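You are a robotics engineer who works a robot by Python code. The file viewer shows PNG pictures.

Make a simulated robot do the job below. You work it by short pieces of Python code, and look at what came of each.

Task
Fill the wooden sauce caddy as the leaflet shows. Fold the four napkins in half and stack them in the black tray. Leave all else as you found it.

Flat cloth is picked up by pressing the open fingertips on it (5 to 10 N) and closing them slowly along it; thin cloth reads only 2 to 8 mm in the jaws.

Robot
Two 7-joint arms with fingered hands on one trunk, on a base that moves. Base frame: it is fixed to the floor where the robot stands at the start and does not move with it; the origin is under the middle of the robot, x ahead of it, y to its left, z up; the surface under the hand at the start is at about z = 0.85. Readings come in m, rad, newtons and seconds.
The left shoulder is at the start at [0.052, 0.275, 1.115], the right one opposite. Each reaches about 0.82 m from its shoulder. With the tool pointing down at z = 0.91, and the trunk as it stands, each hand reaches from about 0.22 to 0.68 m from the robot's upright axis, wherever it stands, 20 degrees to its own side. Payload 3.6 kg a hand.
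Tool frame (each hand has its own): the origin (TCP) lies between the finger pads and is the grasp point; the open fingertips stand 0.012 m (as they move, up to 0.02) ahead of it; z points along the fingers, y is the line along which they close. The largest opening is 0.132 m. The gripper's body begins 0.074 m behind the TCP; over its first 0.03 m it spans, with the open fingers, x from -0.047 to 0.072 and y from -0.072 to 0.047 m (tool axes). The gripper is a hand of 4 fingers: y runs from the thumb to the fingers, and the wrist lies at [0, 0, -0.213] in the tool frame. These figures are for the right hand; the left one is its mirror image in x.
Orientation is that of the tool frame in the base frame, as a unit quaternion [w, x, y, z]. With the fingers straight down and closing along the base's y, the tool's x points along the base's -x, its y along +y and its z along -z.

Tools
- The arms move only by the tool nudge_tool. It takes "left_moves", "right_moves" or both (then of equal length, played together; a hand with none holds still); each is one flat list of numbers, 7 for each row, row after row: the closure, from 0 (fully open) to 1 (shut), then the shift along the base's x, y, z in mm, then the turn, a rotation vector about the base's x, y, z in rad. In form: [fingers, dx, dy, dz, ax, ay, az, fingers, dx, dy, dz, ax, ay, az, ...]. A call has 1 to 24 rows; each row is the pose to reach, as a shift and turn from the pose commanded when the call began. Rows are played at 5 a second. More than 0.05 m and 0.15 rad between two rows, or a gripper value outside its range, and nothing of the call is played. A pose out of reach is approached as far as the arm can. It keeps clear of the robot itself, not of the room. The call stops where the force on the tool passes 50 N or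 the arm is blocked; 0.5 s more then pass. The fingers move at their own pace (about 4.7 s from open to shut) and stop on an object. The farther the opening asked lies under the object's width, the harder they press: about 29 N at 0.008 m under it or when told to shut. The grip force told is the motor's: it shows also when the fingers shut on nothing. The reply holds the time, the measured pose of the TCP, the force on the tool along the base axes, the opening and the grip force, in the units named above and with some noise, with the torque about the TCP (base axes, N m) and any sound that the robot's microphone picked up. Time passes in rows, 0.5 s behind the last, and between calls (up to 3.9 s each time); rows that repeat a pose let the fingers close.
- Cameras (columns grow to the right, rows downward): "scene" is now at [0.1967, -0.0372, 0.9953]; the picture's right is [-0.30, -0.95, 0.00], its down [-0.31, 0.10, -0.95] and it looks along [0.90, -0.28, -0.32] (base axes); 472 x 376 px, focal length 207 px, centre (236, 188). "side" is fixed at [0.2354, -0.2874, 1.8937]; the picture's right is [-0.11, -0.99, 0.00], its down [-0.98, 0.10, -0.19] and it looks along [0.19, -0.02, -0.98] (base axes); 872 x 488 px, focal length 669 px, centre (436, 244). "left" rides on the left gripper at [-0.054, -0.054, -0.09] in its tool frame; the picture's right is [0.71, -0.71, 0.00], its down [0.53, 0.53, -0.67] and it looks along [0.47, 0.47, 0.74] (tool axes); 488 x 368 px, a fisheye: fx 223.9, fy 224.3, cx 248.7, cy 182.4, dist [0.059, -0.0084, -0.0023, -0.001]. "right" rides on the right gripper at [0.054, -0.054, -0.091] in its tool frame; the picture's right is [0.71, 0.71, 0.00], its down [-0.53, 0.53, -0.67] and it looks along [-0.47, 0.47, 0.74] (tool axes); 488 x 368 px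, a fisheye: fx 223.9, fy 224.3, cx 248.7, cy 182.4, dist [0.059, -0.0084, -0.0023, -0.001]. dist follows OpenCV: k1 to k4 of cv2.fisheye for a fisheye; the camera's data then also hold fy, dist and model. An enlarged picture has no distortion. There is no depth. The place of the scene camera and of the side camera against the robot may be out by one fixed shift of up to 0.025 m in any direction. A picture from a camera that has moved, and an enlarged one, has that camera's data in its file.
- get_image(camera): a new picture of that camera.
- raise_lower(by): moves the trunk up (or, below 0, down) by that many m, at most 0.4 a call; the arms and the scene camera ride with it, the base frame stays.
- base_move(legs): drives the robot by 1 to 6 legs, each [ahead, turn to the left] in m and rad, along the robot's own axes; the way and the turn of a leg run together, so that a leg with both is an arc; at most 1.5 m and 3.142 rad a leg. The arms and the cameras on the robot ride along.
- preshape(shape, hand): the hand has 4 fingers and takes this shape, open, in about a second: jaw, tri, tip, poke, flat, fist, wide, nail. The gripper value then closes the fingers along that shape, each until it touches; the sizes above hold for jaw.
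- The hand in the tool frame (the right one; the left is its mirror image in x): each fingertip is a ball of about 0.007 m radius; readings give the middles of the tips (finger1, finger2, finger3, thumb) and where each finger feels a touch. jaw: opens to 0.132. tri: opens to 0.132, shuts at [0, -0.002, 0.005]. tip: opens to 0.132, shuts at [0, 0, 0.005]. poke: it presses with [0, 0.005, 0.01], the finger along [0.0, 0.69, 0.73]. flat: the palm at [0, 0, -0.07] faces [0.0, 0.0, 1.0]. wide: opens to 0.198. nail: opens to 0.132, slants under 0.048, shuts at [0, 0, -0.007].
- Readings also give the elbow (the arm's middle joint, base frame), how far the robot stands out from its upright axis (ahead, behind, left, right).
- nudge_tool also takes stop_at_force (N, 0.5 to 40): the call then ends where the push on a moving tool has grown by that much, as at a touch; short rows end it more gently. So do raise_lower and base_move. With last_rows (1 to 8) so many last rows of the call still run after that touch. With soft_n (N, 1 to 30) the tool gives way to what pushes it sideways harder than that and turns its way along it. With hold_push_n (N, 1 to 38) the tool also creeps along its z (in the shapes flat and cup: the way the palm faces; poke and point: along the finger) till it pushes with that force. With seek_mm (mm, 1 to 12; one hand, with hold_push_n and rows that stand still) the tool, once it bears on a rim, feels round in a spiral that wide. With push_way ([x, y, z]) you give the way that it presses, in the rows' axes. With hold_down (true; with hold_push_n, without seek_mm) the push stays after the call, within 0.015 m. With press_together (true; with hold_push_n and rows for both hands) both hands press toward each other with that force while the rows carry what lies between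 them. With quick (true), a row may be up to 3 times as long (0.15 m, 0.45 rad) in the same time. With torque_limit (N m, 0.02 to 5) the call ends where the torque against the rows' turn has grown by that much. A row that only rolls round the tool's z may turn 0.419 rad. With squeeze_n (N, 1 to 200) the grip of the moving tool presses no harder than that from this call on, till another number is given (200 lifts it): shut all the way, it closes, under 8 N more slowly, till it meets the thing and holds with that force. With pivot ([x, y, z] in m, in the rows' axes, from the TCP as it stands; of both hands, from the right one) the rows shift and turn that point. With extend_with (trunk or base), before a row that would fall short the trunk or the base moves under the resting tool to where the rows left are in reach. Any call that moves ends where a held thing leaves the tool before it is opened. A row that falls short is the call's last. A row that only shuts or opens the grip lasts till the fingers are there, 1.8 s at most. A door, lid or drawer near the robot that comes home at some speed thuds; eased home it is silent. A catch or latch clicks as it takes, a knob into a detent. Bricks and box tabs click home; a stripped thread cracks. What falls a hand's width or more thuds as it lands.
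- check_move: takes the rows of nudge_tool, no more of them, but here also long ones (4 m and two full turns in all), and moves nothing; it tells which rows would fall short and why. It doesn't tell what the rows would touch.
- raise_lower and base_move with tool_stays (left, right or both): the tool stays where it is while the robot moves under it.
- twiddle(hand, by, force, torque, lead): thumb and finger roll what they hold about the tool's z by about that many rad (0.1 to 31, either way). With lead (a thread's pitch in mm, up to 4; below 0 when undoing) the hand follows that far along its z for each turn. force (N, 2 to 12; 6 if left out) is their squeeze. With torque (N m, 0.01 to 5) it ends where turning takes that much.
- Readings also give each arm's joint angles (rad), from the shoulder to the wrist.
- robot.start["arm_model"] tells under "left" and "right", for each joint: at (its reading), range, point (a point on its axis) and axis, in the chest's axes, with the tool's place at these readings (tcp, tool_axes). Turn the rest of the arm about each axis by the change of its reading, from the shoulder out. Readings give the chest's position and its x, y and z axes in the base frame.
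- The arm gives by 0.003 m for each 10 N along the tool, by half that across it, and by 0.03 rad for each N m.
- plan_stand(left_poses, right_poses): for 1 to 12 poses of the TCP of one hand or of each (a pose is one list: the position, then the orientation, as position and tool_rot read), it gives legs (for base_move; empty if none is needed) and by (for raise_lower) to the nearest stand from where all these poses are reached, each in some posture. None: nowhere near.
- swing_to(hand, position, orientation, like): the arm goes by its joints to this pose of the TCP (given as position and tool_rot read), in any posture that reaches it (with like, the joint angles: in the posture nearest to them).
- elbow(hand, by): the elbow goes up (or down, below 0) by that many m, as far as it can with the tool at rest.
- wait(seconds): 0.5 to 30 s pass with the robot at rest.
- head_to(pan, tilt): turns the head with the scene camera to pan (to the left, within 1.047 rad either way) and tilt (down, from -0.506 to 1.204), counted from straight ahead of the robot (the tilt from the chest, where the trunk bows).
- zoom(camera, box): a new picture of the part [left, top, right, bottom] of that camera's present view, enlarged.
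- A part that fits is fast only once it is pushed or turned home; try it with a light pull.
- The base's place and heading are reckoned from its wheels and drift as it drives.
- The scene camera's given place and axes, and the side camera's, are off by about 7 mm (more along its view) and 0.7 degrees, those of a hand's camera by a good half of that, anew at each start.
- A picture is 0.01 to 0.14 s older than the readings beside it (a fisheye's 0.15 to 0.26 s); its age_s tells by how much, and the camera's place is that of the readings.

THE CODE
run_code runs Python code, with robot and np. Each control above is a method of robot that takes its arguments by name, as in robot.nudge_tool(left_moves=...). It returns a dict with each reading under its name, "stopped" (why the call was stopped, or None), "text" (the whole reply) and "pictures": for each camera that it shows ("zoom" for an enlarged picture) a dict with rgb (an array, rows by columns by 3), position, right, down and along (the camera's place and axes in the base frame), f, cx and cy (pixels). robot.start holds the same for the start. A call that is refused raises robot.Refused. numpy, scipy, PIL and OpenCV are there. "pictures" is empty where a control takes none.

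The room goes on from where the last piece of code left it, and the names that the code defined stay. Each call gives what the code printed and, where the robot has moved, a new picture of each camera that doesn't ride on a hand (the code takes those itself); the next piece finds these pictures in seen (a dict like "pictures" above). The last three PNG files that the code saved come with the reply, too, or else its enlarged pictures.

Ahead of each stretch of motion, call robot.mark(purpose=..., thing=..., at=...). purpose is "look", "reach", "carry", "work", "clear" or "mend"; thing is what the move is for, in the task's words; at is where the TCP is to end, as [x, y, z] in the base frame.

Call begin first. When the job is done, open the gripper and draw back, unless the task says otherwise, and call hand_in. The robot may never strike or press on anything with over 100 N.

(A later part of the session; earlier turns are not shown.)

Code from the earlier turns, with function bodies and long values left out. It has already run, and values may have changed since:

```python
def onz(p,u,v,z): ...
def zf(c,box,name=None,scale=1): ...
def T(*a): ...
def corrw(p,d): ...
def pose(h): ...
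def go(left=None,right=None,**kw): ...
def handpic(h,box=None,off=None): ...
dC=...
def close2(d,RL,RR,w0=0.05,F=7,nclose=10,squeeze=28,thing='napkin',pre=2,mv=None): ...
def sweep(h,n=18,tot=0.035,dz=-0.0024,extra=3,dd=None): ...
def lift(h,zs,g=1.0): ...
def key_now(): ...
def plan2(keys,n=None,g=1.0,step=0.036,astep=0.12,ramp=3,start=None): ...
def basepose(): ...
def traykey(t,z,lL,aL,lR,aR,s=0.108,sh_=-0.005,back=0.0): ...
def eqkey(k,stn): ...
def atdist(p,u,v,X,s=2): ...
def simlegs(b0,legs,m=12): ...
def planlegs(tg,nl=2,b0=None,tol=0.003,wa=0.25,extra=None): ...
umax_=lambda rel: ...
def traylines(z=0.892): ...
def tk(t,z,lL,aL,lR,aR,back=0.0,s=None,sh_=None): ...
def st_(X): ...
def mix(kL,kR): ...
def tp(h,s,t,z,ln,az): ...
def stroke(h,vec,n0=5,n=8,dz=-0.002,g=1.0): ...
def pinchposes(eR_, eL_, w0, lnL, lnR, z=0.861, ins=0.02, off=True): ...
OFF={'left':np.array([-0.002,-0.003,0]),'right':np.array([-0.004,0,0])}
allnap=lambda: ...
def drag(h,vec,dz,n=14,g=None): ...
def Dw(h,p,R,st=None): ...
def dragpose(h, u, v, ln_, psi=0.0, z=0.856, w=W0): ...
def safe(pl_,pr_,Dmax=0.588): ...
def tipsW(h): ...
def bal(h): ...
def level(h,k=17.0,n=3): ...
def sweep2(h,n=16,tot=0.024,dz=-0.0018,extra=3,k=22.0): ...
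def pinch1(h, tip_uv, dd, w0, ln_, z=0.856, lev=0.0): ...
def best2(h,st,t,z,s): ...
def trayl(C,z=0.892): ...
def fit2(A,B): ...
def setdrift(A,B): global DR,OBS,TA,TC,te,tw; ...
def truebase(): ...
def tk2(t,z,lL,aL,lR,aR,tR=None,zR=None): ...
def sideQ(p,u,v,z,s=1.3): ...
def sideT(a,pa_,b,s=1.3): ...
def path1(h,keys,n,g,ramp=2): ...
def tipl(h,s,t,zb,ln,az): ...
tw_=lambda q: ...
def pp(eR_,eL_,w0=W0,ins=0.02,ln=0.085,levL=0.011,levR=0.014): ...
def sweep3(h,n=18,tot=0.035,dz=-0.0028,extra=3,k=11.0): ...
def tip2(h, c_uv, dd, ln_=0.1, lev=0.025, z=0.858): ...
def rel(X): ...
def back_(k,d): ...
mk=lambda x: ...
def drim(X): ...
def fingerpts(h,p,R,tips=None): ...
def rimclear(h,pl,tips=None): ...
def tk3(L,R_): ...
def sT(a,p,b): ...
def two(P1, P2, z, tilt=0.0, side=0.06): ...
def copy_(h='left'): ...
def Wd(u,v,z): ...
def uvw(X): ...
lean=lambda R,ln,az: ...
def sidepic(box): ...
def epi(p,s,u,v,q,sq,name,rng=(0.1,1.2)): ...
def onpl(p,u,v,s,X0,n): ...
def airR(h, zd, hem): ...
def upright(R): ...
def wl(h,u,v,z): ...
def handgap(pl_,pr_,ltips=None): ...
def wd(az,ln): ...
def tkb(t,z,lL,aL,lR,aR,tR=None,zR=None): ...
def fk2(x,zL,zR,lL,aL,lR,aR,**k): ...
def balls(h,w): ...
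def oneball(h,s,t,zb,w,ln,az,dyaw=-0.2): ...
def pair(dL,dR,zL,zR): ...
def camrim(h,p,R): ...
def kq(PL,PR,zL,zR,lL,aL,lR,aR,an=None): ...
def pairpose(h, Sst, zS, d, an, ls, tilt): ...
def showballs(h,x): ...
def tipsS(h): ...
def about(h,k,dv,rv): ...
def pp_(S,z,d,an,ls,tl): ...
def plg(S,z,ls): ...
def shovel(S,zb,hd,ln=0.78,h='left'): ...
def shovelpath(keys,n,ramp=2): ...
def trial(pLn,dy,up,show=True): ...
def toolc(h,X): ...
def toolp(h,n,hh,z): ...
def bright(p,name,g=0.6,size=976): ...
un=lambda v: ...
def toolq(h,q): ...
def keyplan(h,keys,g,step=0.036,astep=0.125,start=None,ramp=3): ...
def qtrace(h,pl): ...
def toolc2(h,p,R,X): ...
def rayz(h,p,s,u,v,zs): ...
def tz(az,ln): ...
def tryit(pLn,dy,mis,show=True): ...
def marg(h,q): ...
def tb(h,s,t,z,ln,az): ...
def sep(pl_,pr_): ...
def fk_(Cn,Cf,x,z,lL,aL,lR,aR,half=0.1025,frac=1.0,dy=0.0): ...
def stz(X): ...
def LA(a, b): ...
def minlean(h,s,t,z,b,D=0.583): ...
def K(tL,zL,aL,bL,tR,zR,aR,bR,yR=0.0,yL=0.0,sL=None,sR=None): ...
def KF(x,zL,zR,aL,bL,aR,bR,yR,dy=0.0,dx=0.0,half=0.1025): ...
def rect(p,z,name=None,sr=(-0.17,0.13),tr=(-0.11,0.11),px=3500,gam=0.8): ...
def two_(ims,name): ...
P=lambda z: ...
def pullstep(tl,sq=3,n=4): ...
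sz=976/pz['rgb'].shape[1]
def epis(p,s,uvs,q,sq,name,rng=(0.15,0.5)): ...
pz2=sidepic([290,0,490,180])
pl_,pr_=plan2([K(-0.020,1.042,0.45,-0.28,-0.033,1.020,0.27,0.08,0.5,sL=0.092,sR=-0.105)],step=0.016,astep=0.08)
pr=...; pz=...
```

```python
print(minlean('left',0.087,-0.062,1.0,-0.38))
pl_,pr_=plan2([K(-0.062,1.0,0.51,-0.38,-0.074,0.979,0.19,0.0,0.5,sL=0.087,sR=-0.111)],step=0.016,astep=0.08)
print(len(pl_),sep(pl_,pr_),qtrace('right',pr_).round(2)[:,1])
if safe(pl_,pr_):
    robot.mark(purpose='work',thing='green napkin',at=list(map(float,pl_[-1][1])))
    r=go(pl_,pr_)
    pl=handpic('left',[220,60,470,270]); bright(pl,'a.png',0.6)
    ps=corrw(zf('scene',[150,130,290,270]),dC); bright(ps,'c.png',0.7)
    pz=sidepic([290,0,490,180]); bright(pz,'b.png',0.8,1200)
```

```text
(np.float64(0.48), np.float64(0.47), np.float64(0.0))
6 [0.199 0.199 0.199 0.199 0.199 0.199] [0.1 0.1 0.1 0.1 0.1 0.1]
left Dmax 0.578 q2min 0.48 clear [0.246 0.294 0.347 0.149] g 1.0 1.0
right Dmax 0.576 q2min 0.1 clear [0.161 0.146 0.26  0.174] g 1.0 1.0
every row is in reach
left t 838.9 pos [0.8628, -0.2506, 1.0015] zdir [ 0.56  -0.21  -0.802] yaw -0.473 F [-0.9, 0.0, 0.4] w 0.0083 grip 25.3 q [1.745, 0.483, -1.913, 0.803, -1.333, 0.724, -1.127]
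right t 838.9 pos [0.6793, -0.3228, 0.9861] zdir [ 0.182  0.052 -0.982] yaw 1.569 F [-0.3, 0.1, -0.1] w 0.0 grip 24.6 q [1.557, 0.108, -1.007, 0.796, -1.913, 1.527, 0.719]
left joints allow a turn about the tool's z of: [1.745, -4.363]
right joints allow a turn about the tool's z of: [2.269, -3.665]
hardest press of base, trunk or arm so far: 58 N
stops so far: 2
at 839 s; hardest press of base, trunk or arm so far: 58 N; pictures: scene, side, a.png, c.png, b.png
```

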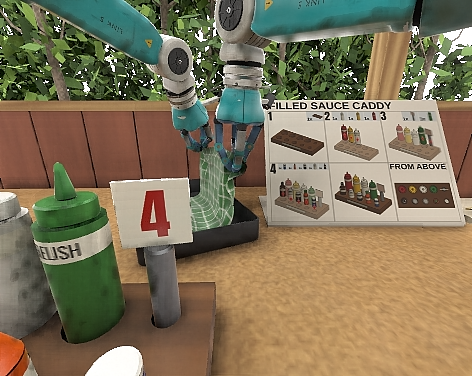

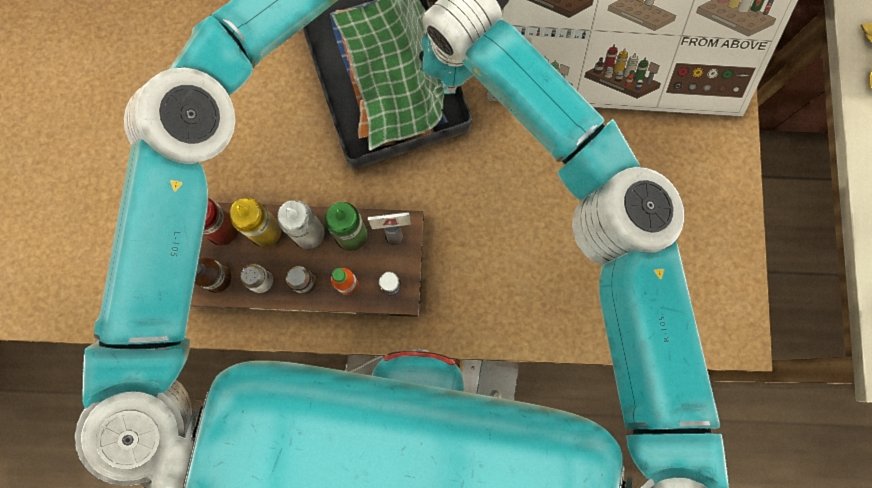

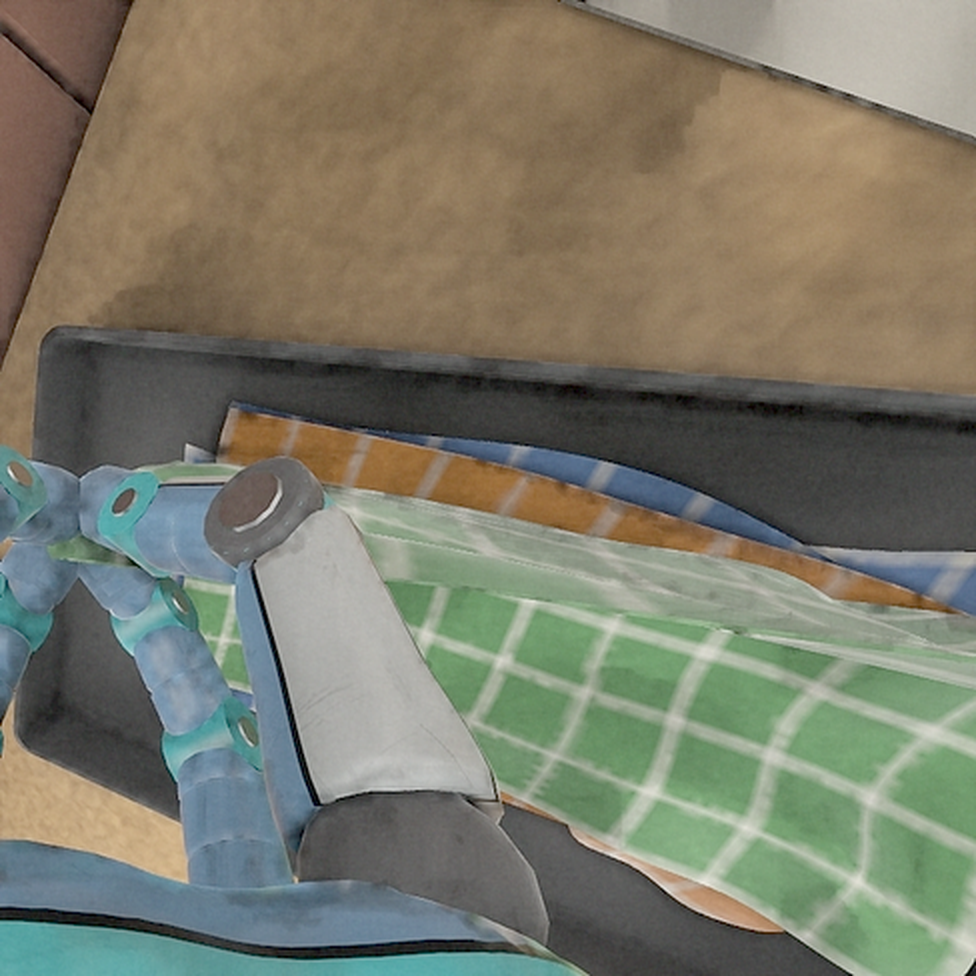

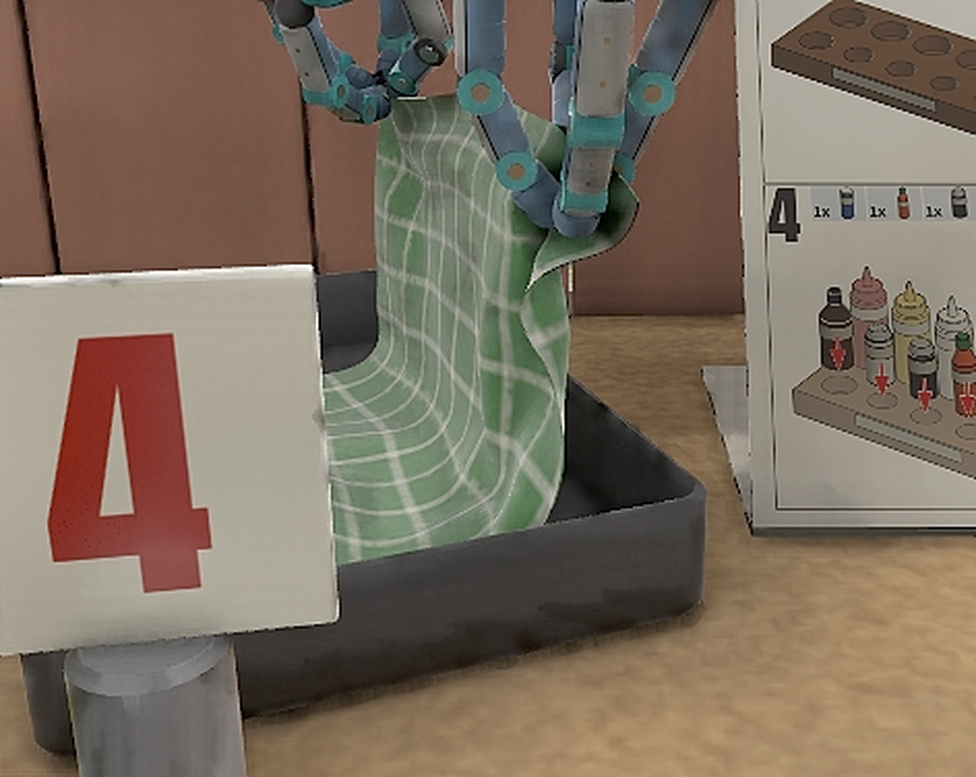

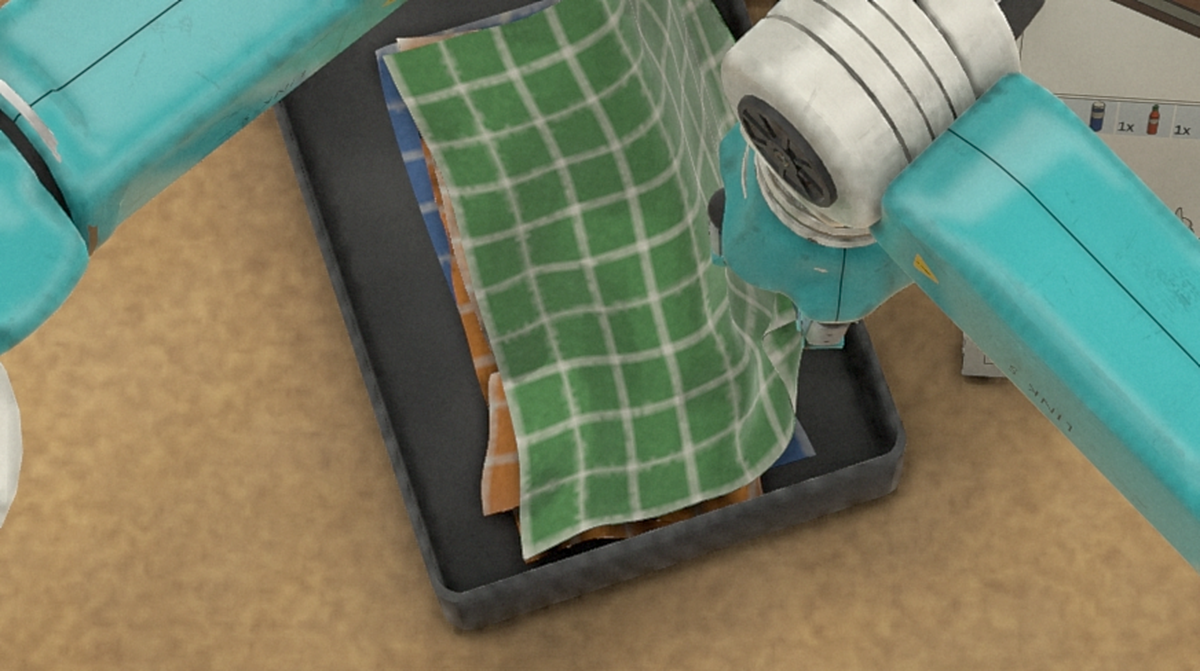

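```python
s12=1200/872
Cf=st_(onz(pz,383/s12,55/s12,0.867)); Cn=st_(onz(pz,527/s12,558/s12,0.870)); print(Cn,Cf,np.linalg.norm(Cf-Cn))
print(stz(pose('left')[0]+OFF['left']),stz(pose('right')[0]+OFF['right']))
kA=KF(-0.115,0.984,0.962,0.50,-0.38,0.18,0.0,0.4,0.010,dx=-0.006,half=0.099)
kB=KF(-0.078,0.969,0.948,0.44,-0.38,0.22,0.05,0.28,0.011,dx=-0.012,half=0.099)
kC=KF(-0.041,0.938,0.924,0.37,-0.40,0.28,0.10,0.15,0.012,dx=-0.020,half=0.0985)
for k in(kA,kB,kC): print(stz(k[0]+OFF['left']),stz(k[2]+OFF['right']))
pl_,pr_=plan2([kA,kB,kC],step=0.015,astep=0.08)
print(len(pl_),sep(pl_,pr_),qtrace('right',pr_).round(2)[:,1],rimclear('left',pl_).min(),rimclear('right',pr_).min())
print(safe(pl_,pr_))
```

```text
[-0.1431  0.06  ] [0.1    0.0489] 0.24335328228729525
[ 0.085 -0.061  1.002] [-0.112 -0.074  0.986]
[ 0.081 -0.064  0.986] [-0.117 -0.062  0.969]
[ 0.084 -0.027  0.972] [-0.115 -0.032  0.955]
[0.086 0.01  0.941] [-0.113 -0.003  0.931]
11 [0.199 0.199 0.199 0.199 0.199 0.199 0.199 0.199 0.199 0.199 0.199] [0.1  0.09 0.08 0.08 0.07 0.06 0.05 0.04 0.03 0.03 0.03] 0.065 0.042
left Dmax 0.579 q2min 0.45 clear [0.219 0.274 0.305 0.13 ] g 1.0 1.0
right Dmax 0.576 q2min 0.03 clear [0.119 0.119 0.197 0.108] g 1.0 1.0
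every row is in reach
True
at 839 s; hardest press of base, trunk or arm so far: 58 N; pictures: scene, side
```

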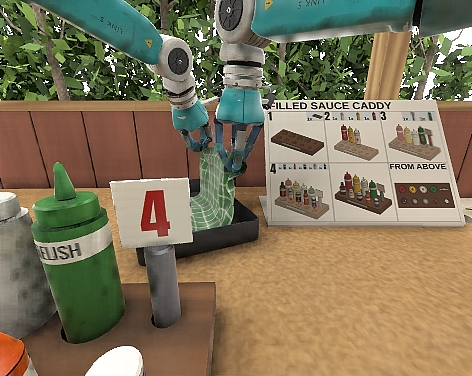

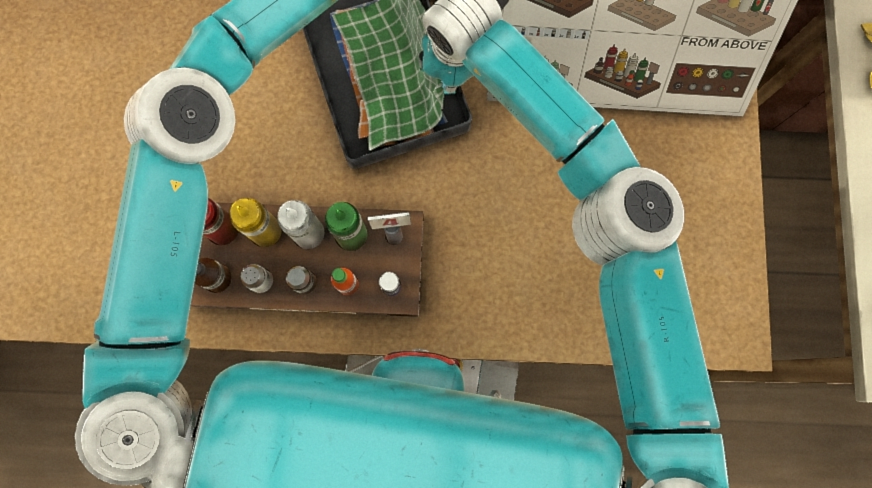

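```python
kA=KF(-0.115,0.984,0.962,0.50,-0.38,0.20,0.0,0.4,0.009,dx=-0.006,half=0.099)
kB=KF(-0.078,0.969,0.948,0.44,-0.38,0.26,0.06,0.28,0.009,dx=-0.012,half=0.099)
kC=KF(-0.041,0.938,0.924,0.37,-0.40,0.33,0.11,0.15,0.009,dx=-0.020,half=0.0985)
pl_,pr_=plan2([kA,kB,kC],step=0.015,astep=0.08)
if safe(pl_,pr_):
    robot.mark(purpose='work',thing='green napkin',at=list(map(float,pl_[-1][1])))
    r=go(pl_,pr_)
    pl=handpic('left',[150,40,450,290]); bright(pl,'a.png',0.6)
    ps=corrw(zf('scene',[150,150,270,250]),dC); bright(ps,'c.png',0.7)
    pr=handpic('right',[60,0,400,260]); bright(pr,'b.png',0.6)
```

```text
left Dmax 0.578 q2min 0.46 clear [0.216 0.271 0.303 0.131] g 1.0 1.0
right Dmax 0.575 q2min 0.07 clear [0.11  0.116 0.191 0.105] g 1.0 1.0
every row is in reach
left t 841.9 pos [0.8403, -0.1835, 0.9415] zdir [ 0.447 -0.264 -0.855] yaw -0.539 F [-1.0, 0.2, 0.5] w 0.0083 grip 25.2 q [1.634, 0.684, -1.873, 1.005, -1.293, 0.663, -1.258]
right t 841.9 pos [0.6552, -0.2553, 0.9308] zdir [ 0.275  0.196 -0.941] yaw 1.153 F [-0.3, 0.0, -0.3] w 0.0 grip 24.4 q [1.374, 0.066, -0.993, 1.023, -2.077, 1.363, 1.3]
left joints allow a turn about the tool's z of: [1.745, -4.712]
right joints allow a turn about the tool's z of: [1.745, -4.363]
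hardest press of base, trunk or arm so far: 58 N
stops so far: 2
at 842 s; hardest press of base, trunk or arm so far: 58 N; pictures: scene, side, a.png, c.png, b.png
```

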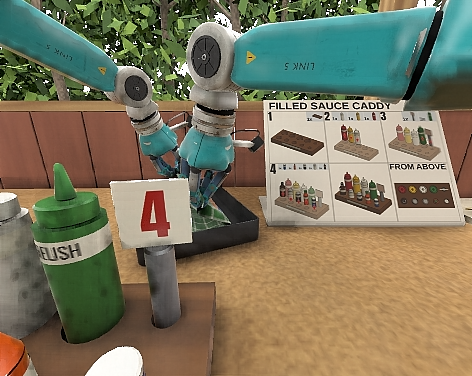

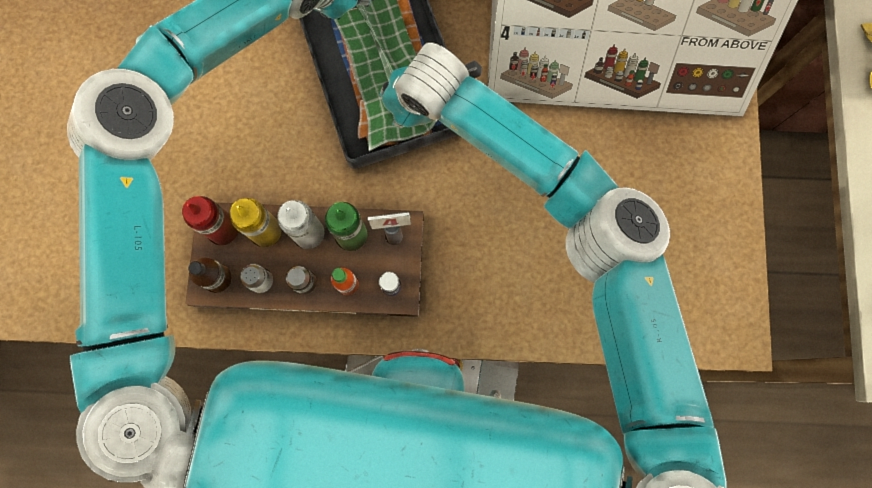

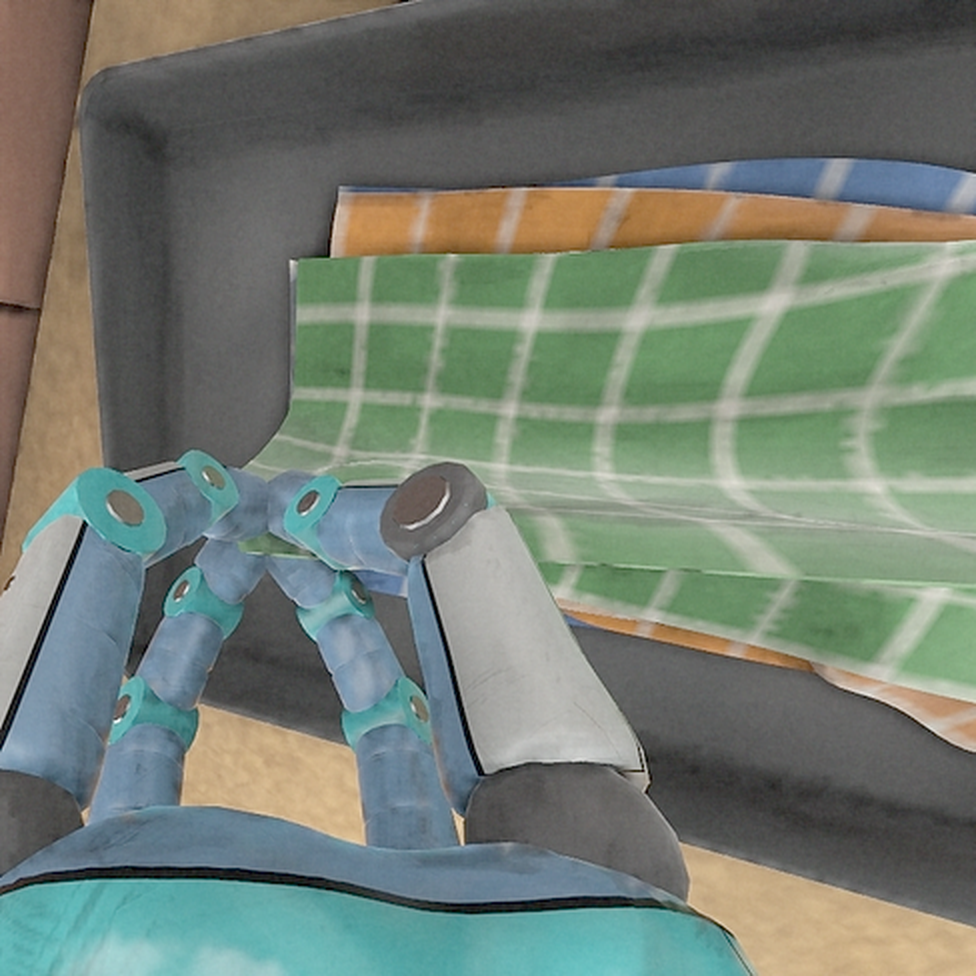

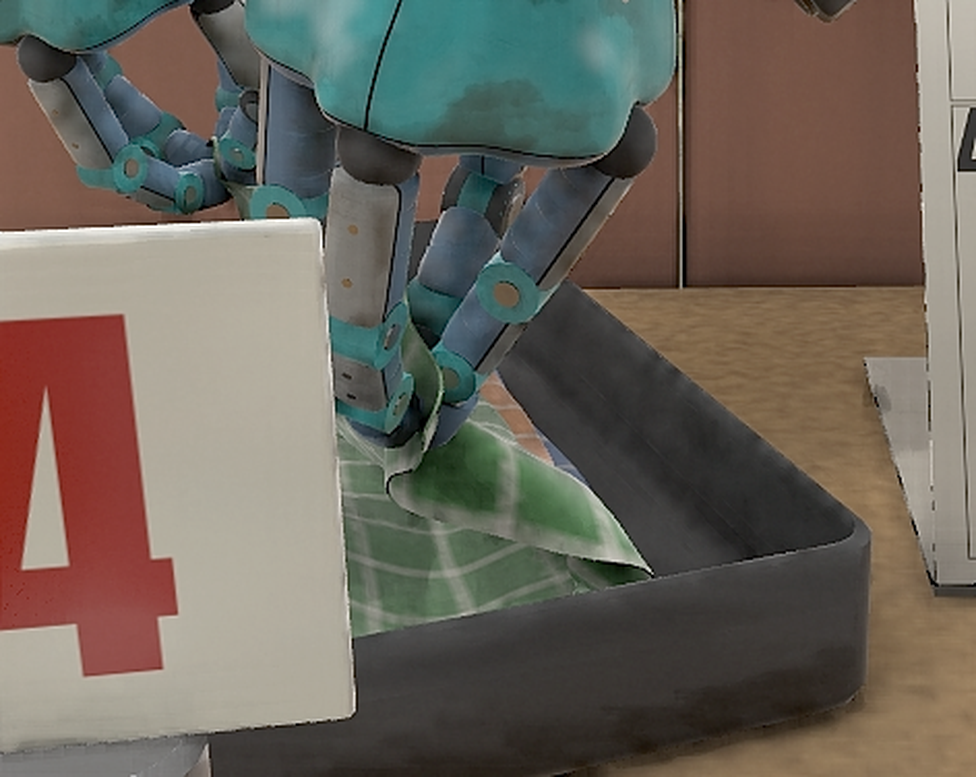

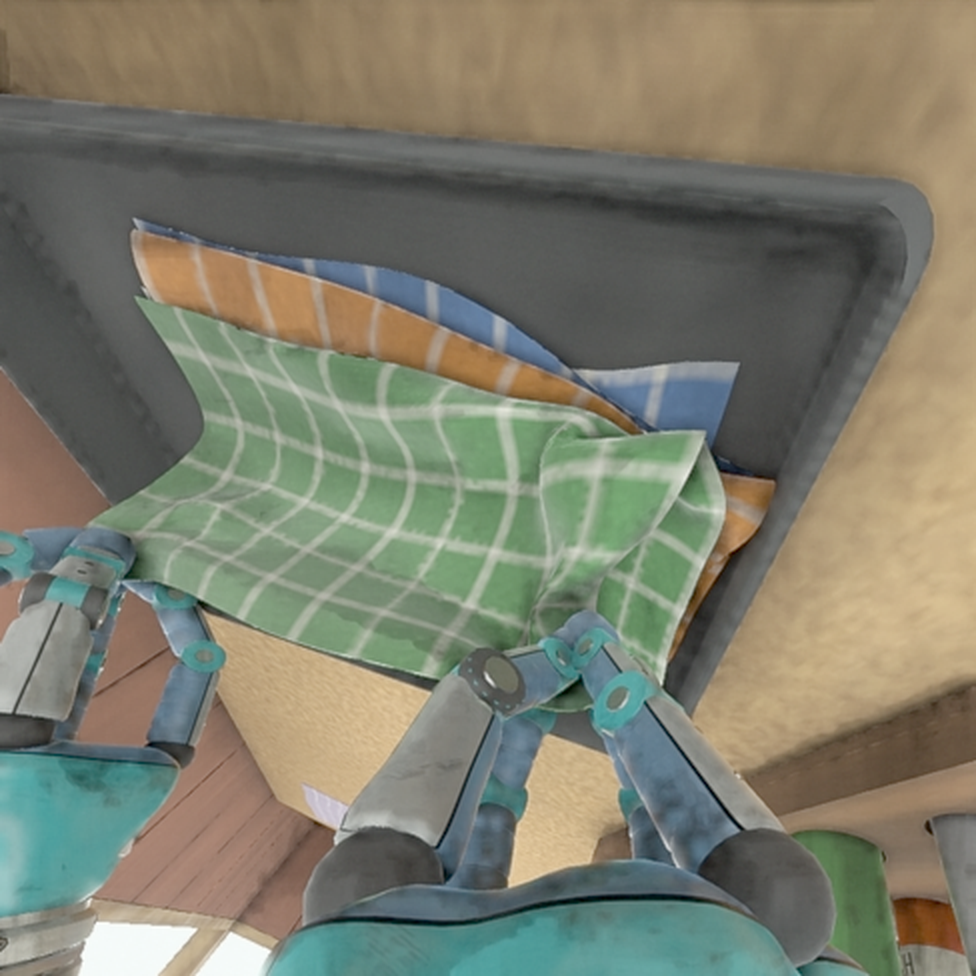

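```python
X,e=T((pl,2,292,262),(pr,2,135,297)); print('fold far',stz(X),e)
for a,b in(((365,313),(195,350)),((442,318),(232,362)),((535,321),(277,374)),((638,316),(325,387)),((778,297),(381,401)),((357,398),(240,425)),((436,402),(278,440)),((517,406),(318,452)),((610,412),(362,466)),((725,412),(410,479)),((866,395),(460,487))):
    X,e=T((pl,2,*a),(pr,2,*b)); print(a,stz(X),e)
print('near fold',stz(onz(pr,700/2,432/2,0.885)),stz(onz(pr,720/2,490/2,0.872)))
X,e=T((ps,976/472,652,572),(pr,2,702,432)); print('near fold',stz(X),e)
pz=sidepic([290,0,490,180]); bright(pz,'b.png',0.8,1200)
im=rect(pr,0.876,'a.png'); im=rect(pl,0.876,'c.png')
```

```text
fold far [ 0.107 -0.06   0.858] [2.7 2.7]
(365, 313) [ 0.081 -0.045  0.862] [0.9 0.9]
(442, 318) [ 0.057 -0.044  0.866] [0.3 0.3]
(535, 321) [ 0.032 -0.043  0.868] [1.1 1.1]
(638, 316) [ 0.008 -0.044  0.871] [0.8 0.8]
(778, 297) [-0.019 -0.046  0.875] [0.6 0.6]
(357, 398) [ 0.081 -0.018  0.858] [2. 2.]
(436, 402) [ 0.055 -0.017  0.863] [2. 2.]
(517, 406) [ 0.031 -0.017  0.865] [1.8 1.8]
(610, 412) [ 0.006 -0.017  0.867] [1.7 1.7]
(725, 412) [-0.019 -0.018  0.869] [1.9 1.9]
(866, 395) [-0.044 -0.022  0.872] [2.8 2.8]
near fold [-0.13  -0.058  0.885] [-0.141 -0.04   0.872]
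near fold [-0.131 -0.056  0.877] [0.6 0.6]
at 842 s; hardest press of base, trunk or arm so far: 58 N; pictures: b.png, a.png, c.png
```

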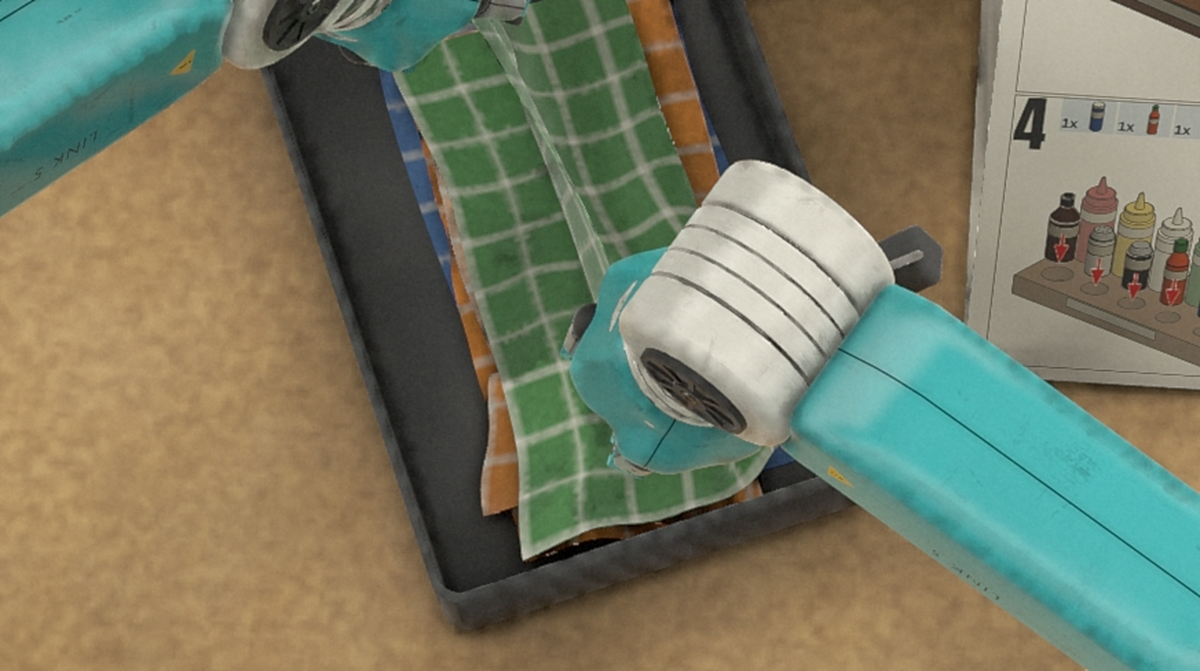

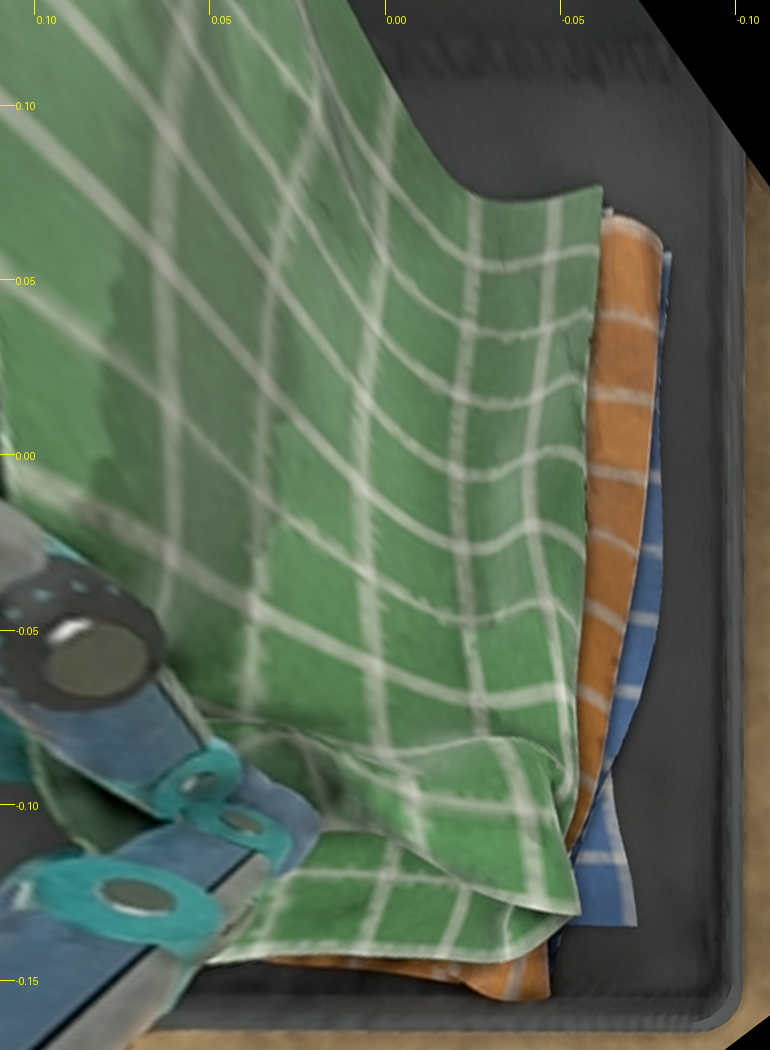

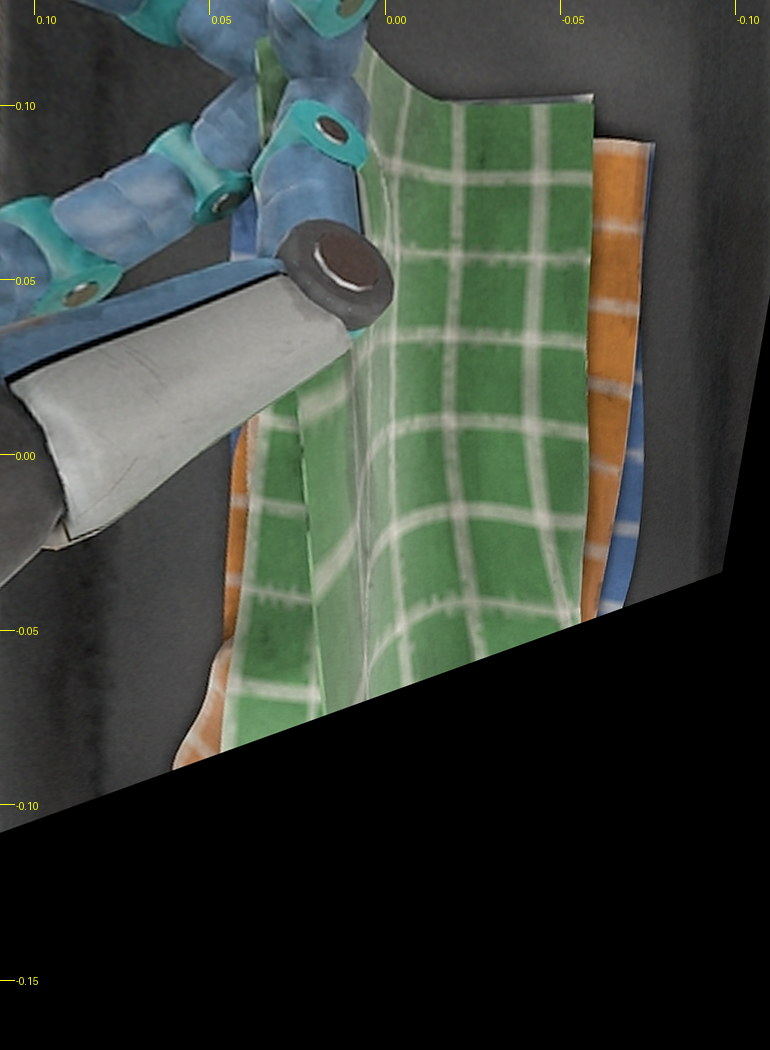

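```python
kB=KF(-0.080,0.975,0.953,0.44,-0.38,0.26,0.05,0.28,0.008,dx=-0.012,half=0.099)
kA=KF(-0.118,0.992,0.970,0.52,-0.38,0.22,-0.05,0.35,0.007,dx=-0.012,half=0.0985)
kE=KF(-0.137,0.975,0.954,0.56,-0.40,0.22,-0.15,0.35,0.006,dx=-0.012,half=0.0985)
for k in(kB,kA,kE): print(stz(k[0]+OFF['left']),stz(k[2]+OFF['right']))
pl_,pr_=plan2([kB,kA,kE],step=0.016,astep=0.08)
print(len(pl_),sep(pl_,pr_),qtrace('right',pr_).round(2)[:,1],rimclear('left',pl_).min(),rimclear('right',pr_).min())
if safe(pl_,pr_):
    robot.mark(purpose='mend',thing='green napkin',at=list(map(float,pl_[-1][1])))
    r=go(pl_,pr_)
    pl=handpic('left',[150,40,450,290]); bright(pl,'a.png',0.6)
    ps=corrw(zf('scene',[160,140,290,250]),dC); bright(ps,'c.png',0.7)
    pz=sidepic([290,0,490,180]); bright(pz,'b.png',0.8,1200)
```

```text
[ 0.08  -0.029  0.978] [-0.118 -0.034  0.96 ]
[ 0.077 -0.067  0.994] [-0.12  -0.071  0.977]
[ 0.075 -0.086  0.977] [-0.122 -0.089  0.961]
11 [0.199 0.199 0.199 0.2   0.2   0.199 0.199 0.199 0.199 0.198 0.198] [0.07 0.07 0.08 0.09 0.1  0.11 0.12 0.13 0.13 0.13 0.13] 0.069 0.041
left Dmax 0.58 q2min 0.39 clear [0.218 0.272 0.304 0.133] g 1.0 1.0
right Dmax 0.563 q2min 0.07 clear [0.113 0.117 0.193 0.107] g 1.0 1.0
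every row is in reach
left t 844.7 pos [0.8595, -0.2778, 0.9769] zdir [ 0.599 -0.201 -0.775] yaw -0.494 F [-1.0, -0.2, 0.0] w 0.0082 grip 25.2 q [1.717, 0.398, -1.943, 0.766, -1.435, 0.67, -1.045]
right t 844.7 pos [0.674, -0.3402, 0.9613] zdir [ 0.253 -0.08  -0.964] yaw 1.379 F [-0.3, 0.3, 0.0] w 0.0 grip 25.0 q [1.499, 0.14, -1.082, 0.948, -2.046, 1.539, 1.025]
left joints allow a turn about the tool's z of: [1.92, -4.189]
right joints allow a turn about the tool's z of: [2.094, -4.014]
hardest press of base, trunk or arm so far: 58 N
stops so far: 2
at 845 s; hardest press of base, trunk or arm so far: 58 N; pictures: scene, side, a.png, c.png, b.png
```

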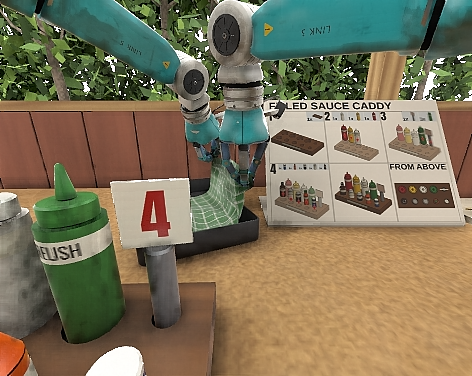

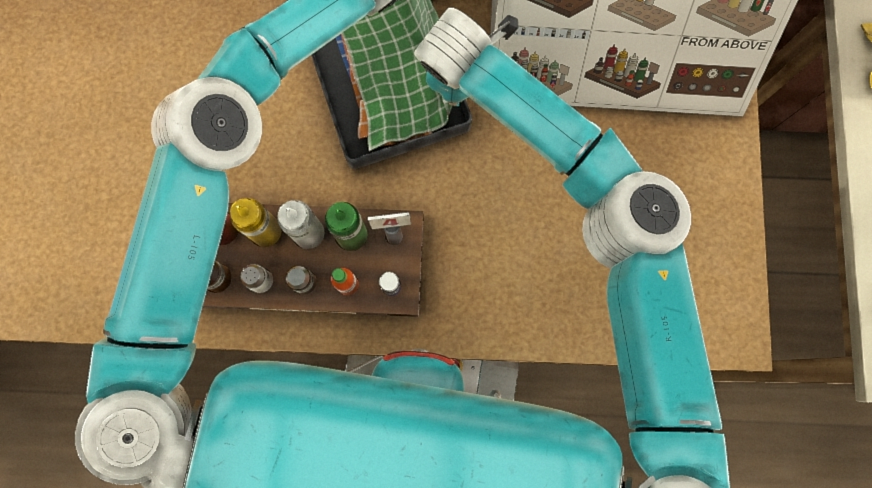

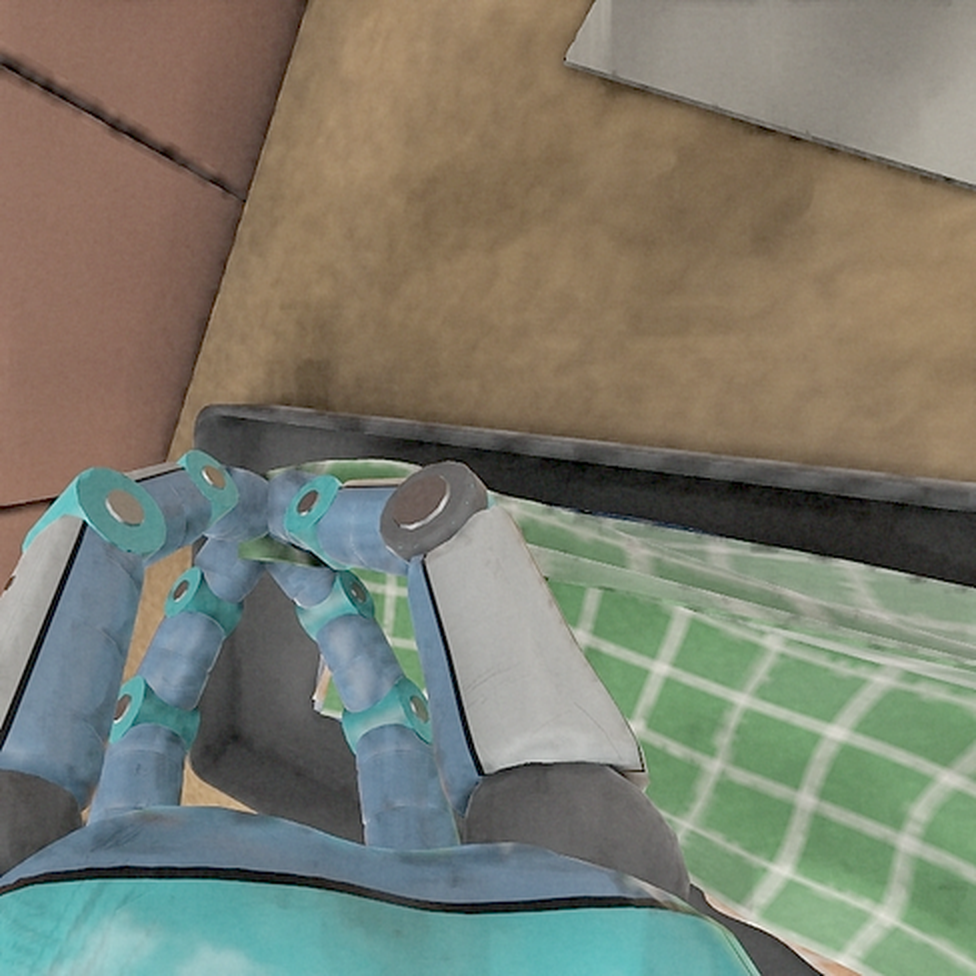

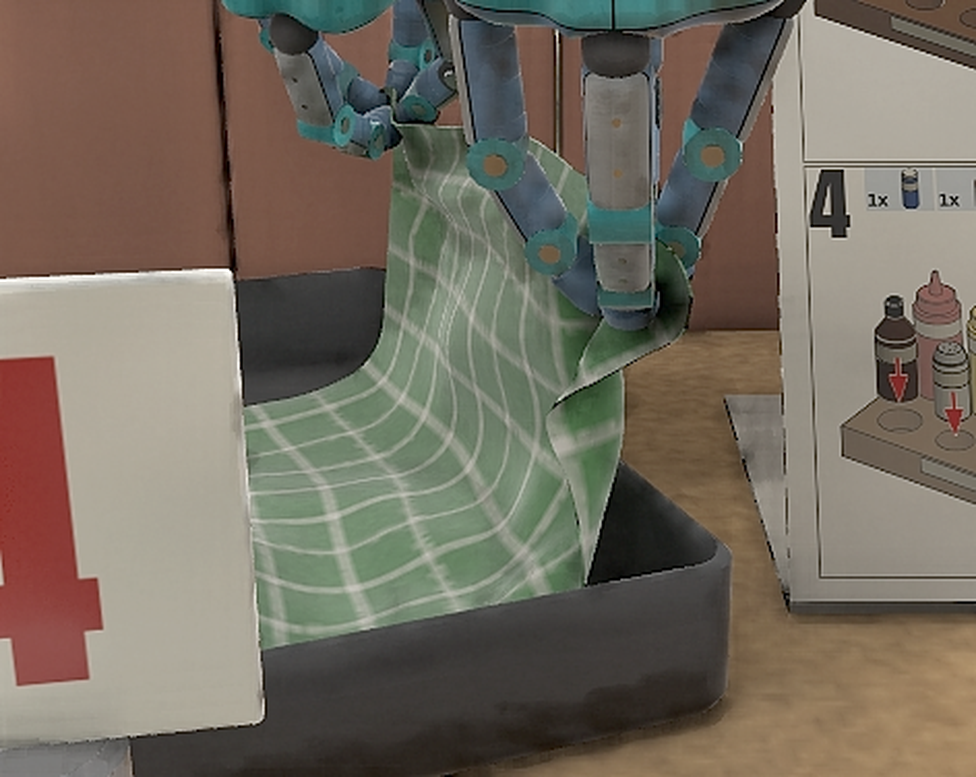

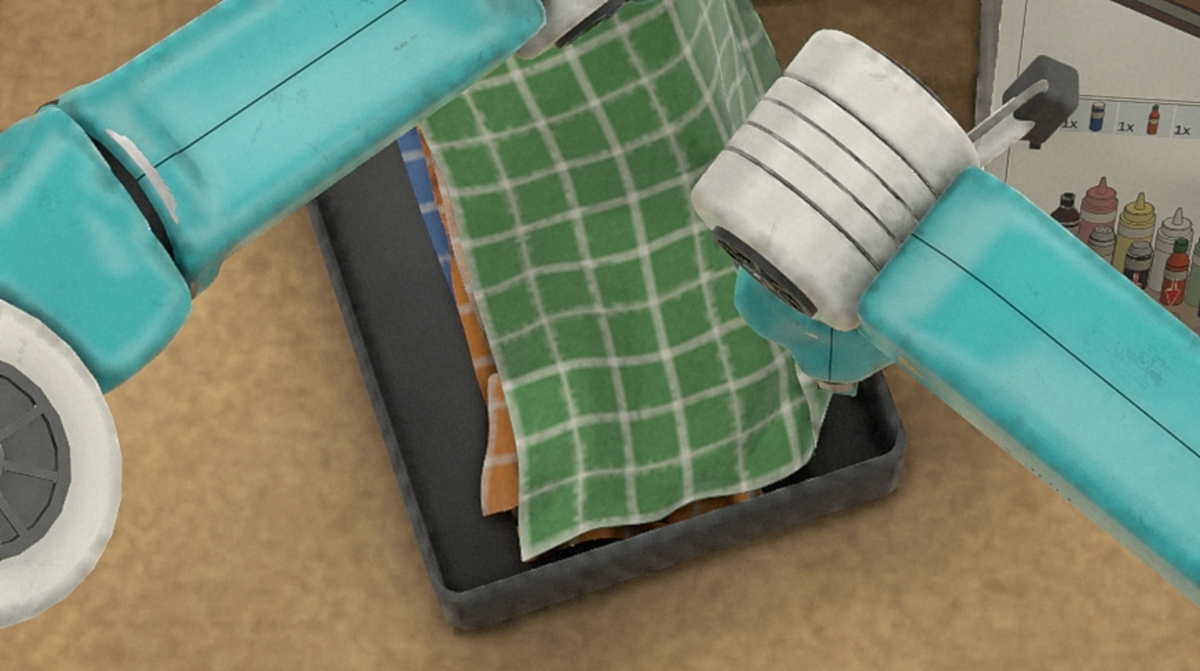

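```python
kA=KF(-0.128,0.965,0.946,0.54,-0.40,0.20,-0.12,0.25,0.006,dx=-0.008,half=0.099)
kB=KF(-0.097,0.951,0.933,0.46,-0.40,0.20,-0.03,0.15,0.006,dx=-0.013,half=0.099)
kC=KF(-0.060,0.925,0.913,0.39,-0.40,0.26,0.06,0.05,0.006,dx=-0.018,half=0.099)
pl_,pr_=plan2([kA,kB,kC],step=0.015,astep=0.08)
print(len(pl_),sep(pl_,pr_),qtrace('right',pr_).round(2)[:,1],rimclear('left',pl_).min(),rimclear('right',pr_).min())
if safe(pl_,pr_):
    robot.mark(purpose='work',thing='green napkin',at=list(map(float,pl_[-1][1])))
    r=go(pl_,pr_)
    pl=handpic('left',[150,40,450,290]); rect(pl,0.872,'a.png')
    ps=corrw(zf('scene',[150,150,270,250]),dC); bright(ps,'c.png',0.7)
    pr=handpic('right',[60,0,400,260]); bright(pr,'b.png',0.6)
```

```text
10 [0.198 0.199 0.199 0.199 0.199 0.199 0.199 0.199 0.199 0.199] [0.13 0.11 0.09 0.07 0.06 0.05 0.05 0.05 0.05 0.05] 0.065 0.028
left Dmax 0.58 q2min 0.39 clear [0.211 0.275 0.305 0.121] g 1.0 1.0
right Dmax 0.57 q2min 0.05 clear [0.117 0.125 0.195 0.107] g 1.0 1.0
every row is in reach
left t 847.2 pos [0.8425, -0.2022, 0.9271] zdir [ 0.46  -0.262 -0.848] yaw -0.54 F [-0.5, 0.0, 0.5] w 0.0082 grip 25.2 q [1.62, 0.614, -1.895, 0.948, -1.299, 0.632, -1.236]
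right t 847.2 pos [0.6558, -0.2724, 0.9196] zdir [ 0.23   0.13  -0.965] yaw 1.059 F [0.1, 0.0, -0.3] w 0.0 grip 25.0 q [1.382, 0.047, -0.997, 0.948, -2.073, 1.414, 1.354]
left joints allow a turn about the tool's z of: [1.745, -4.712]
right joints allow a turn about the tool's z of: [1.745, -4.363]
hardest press of base, trunk or arm so far: 58 N
stops so far: 2
at 847 s; hardest press of base, trunk or arm so far: 58 N; pictures: scene, side, a.png, c.png, b.png
```

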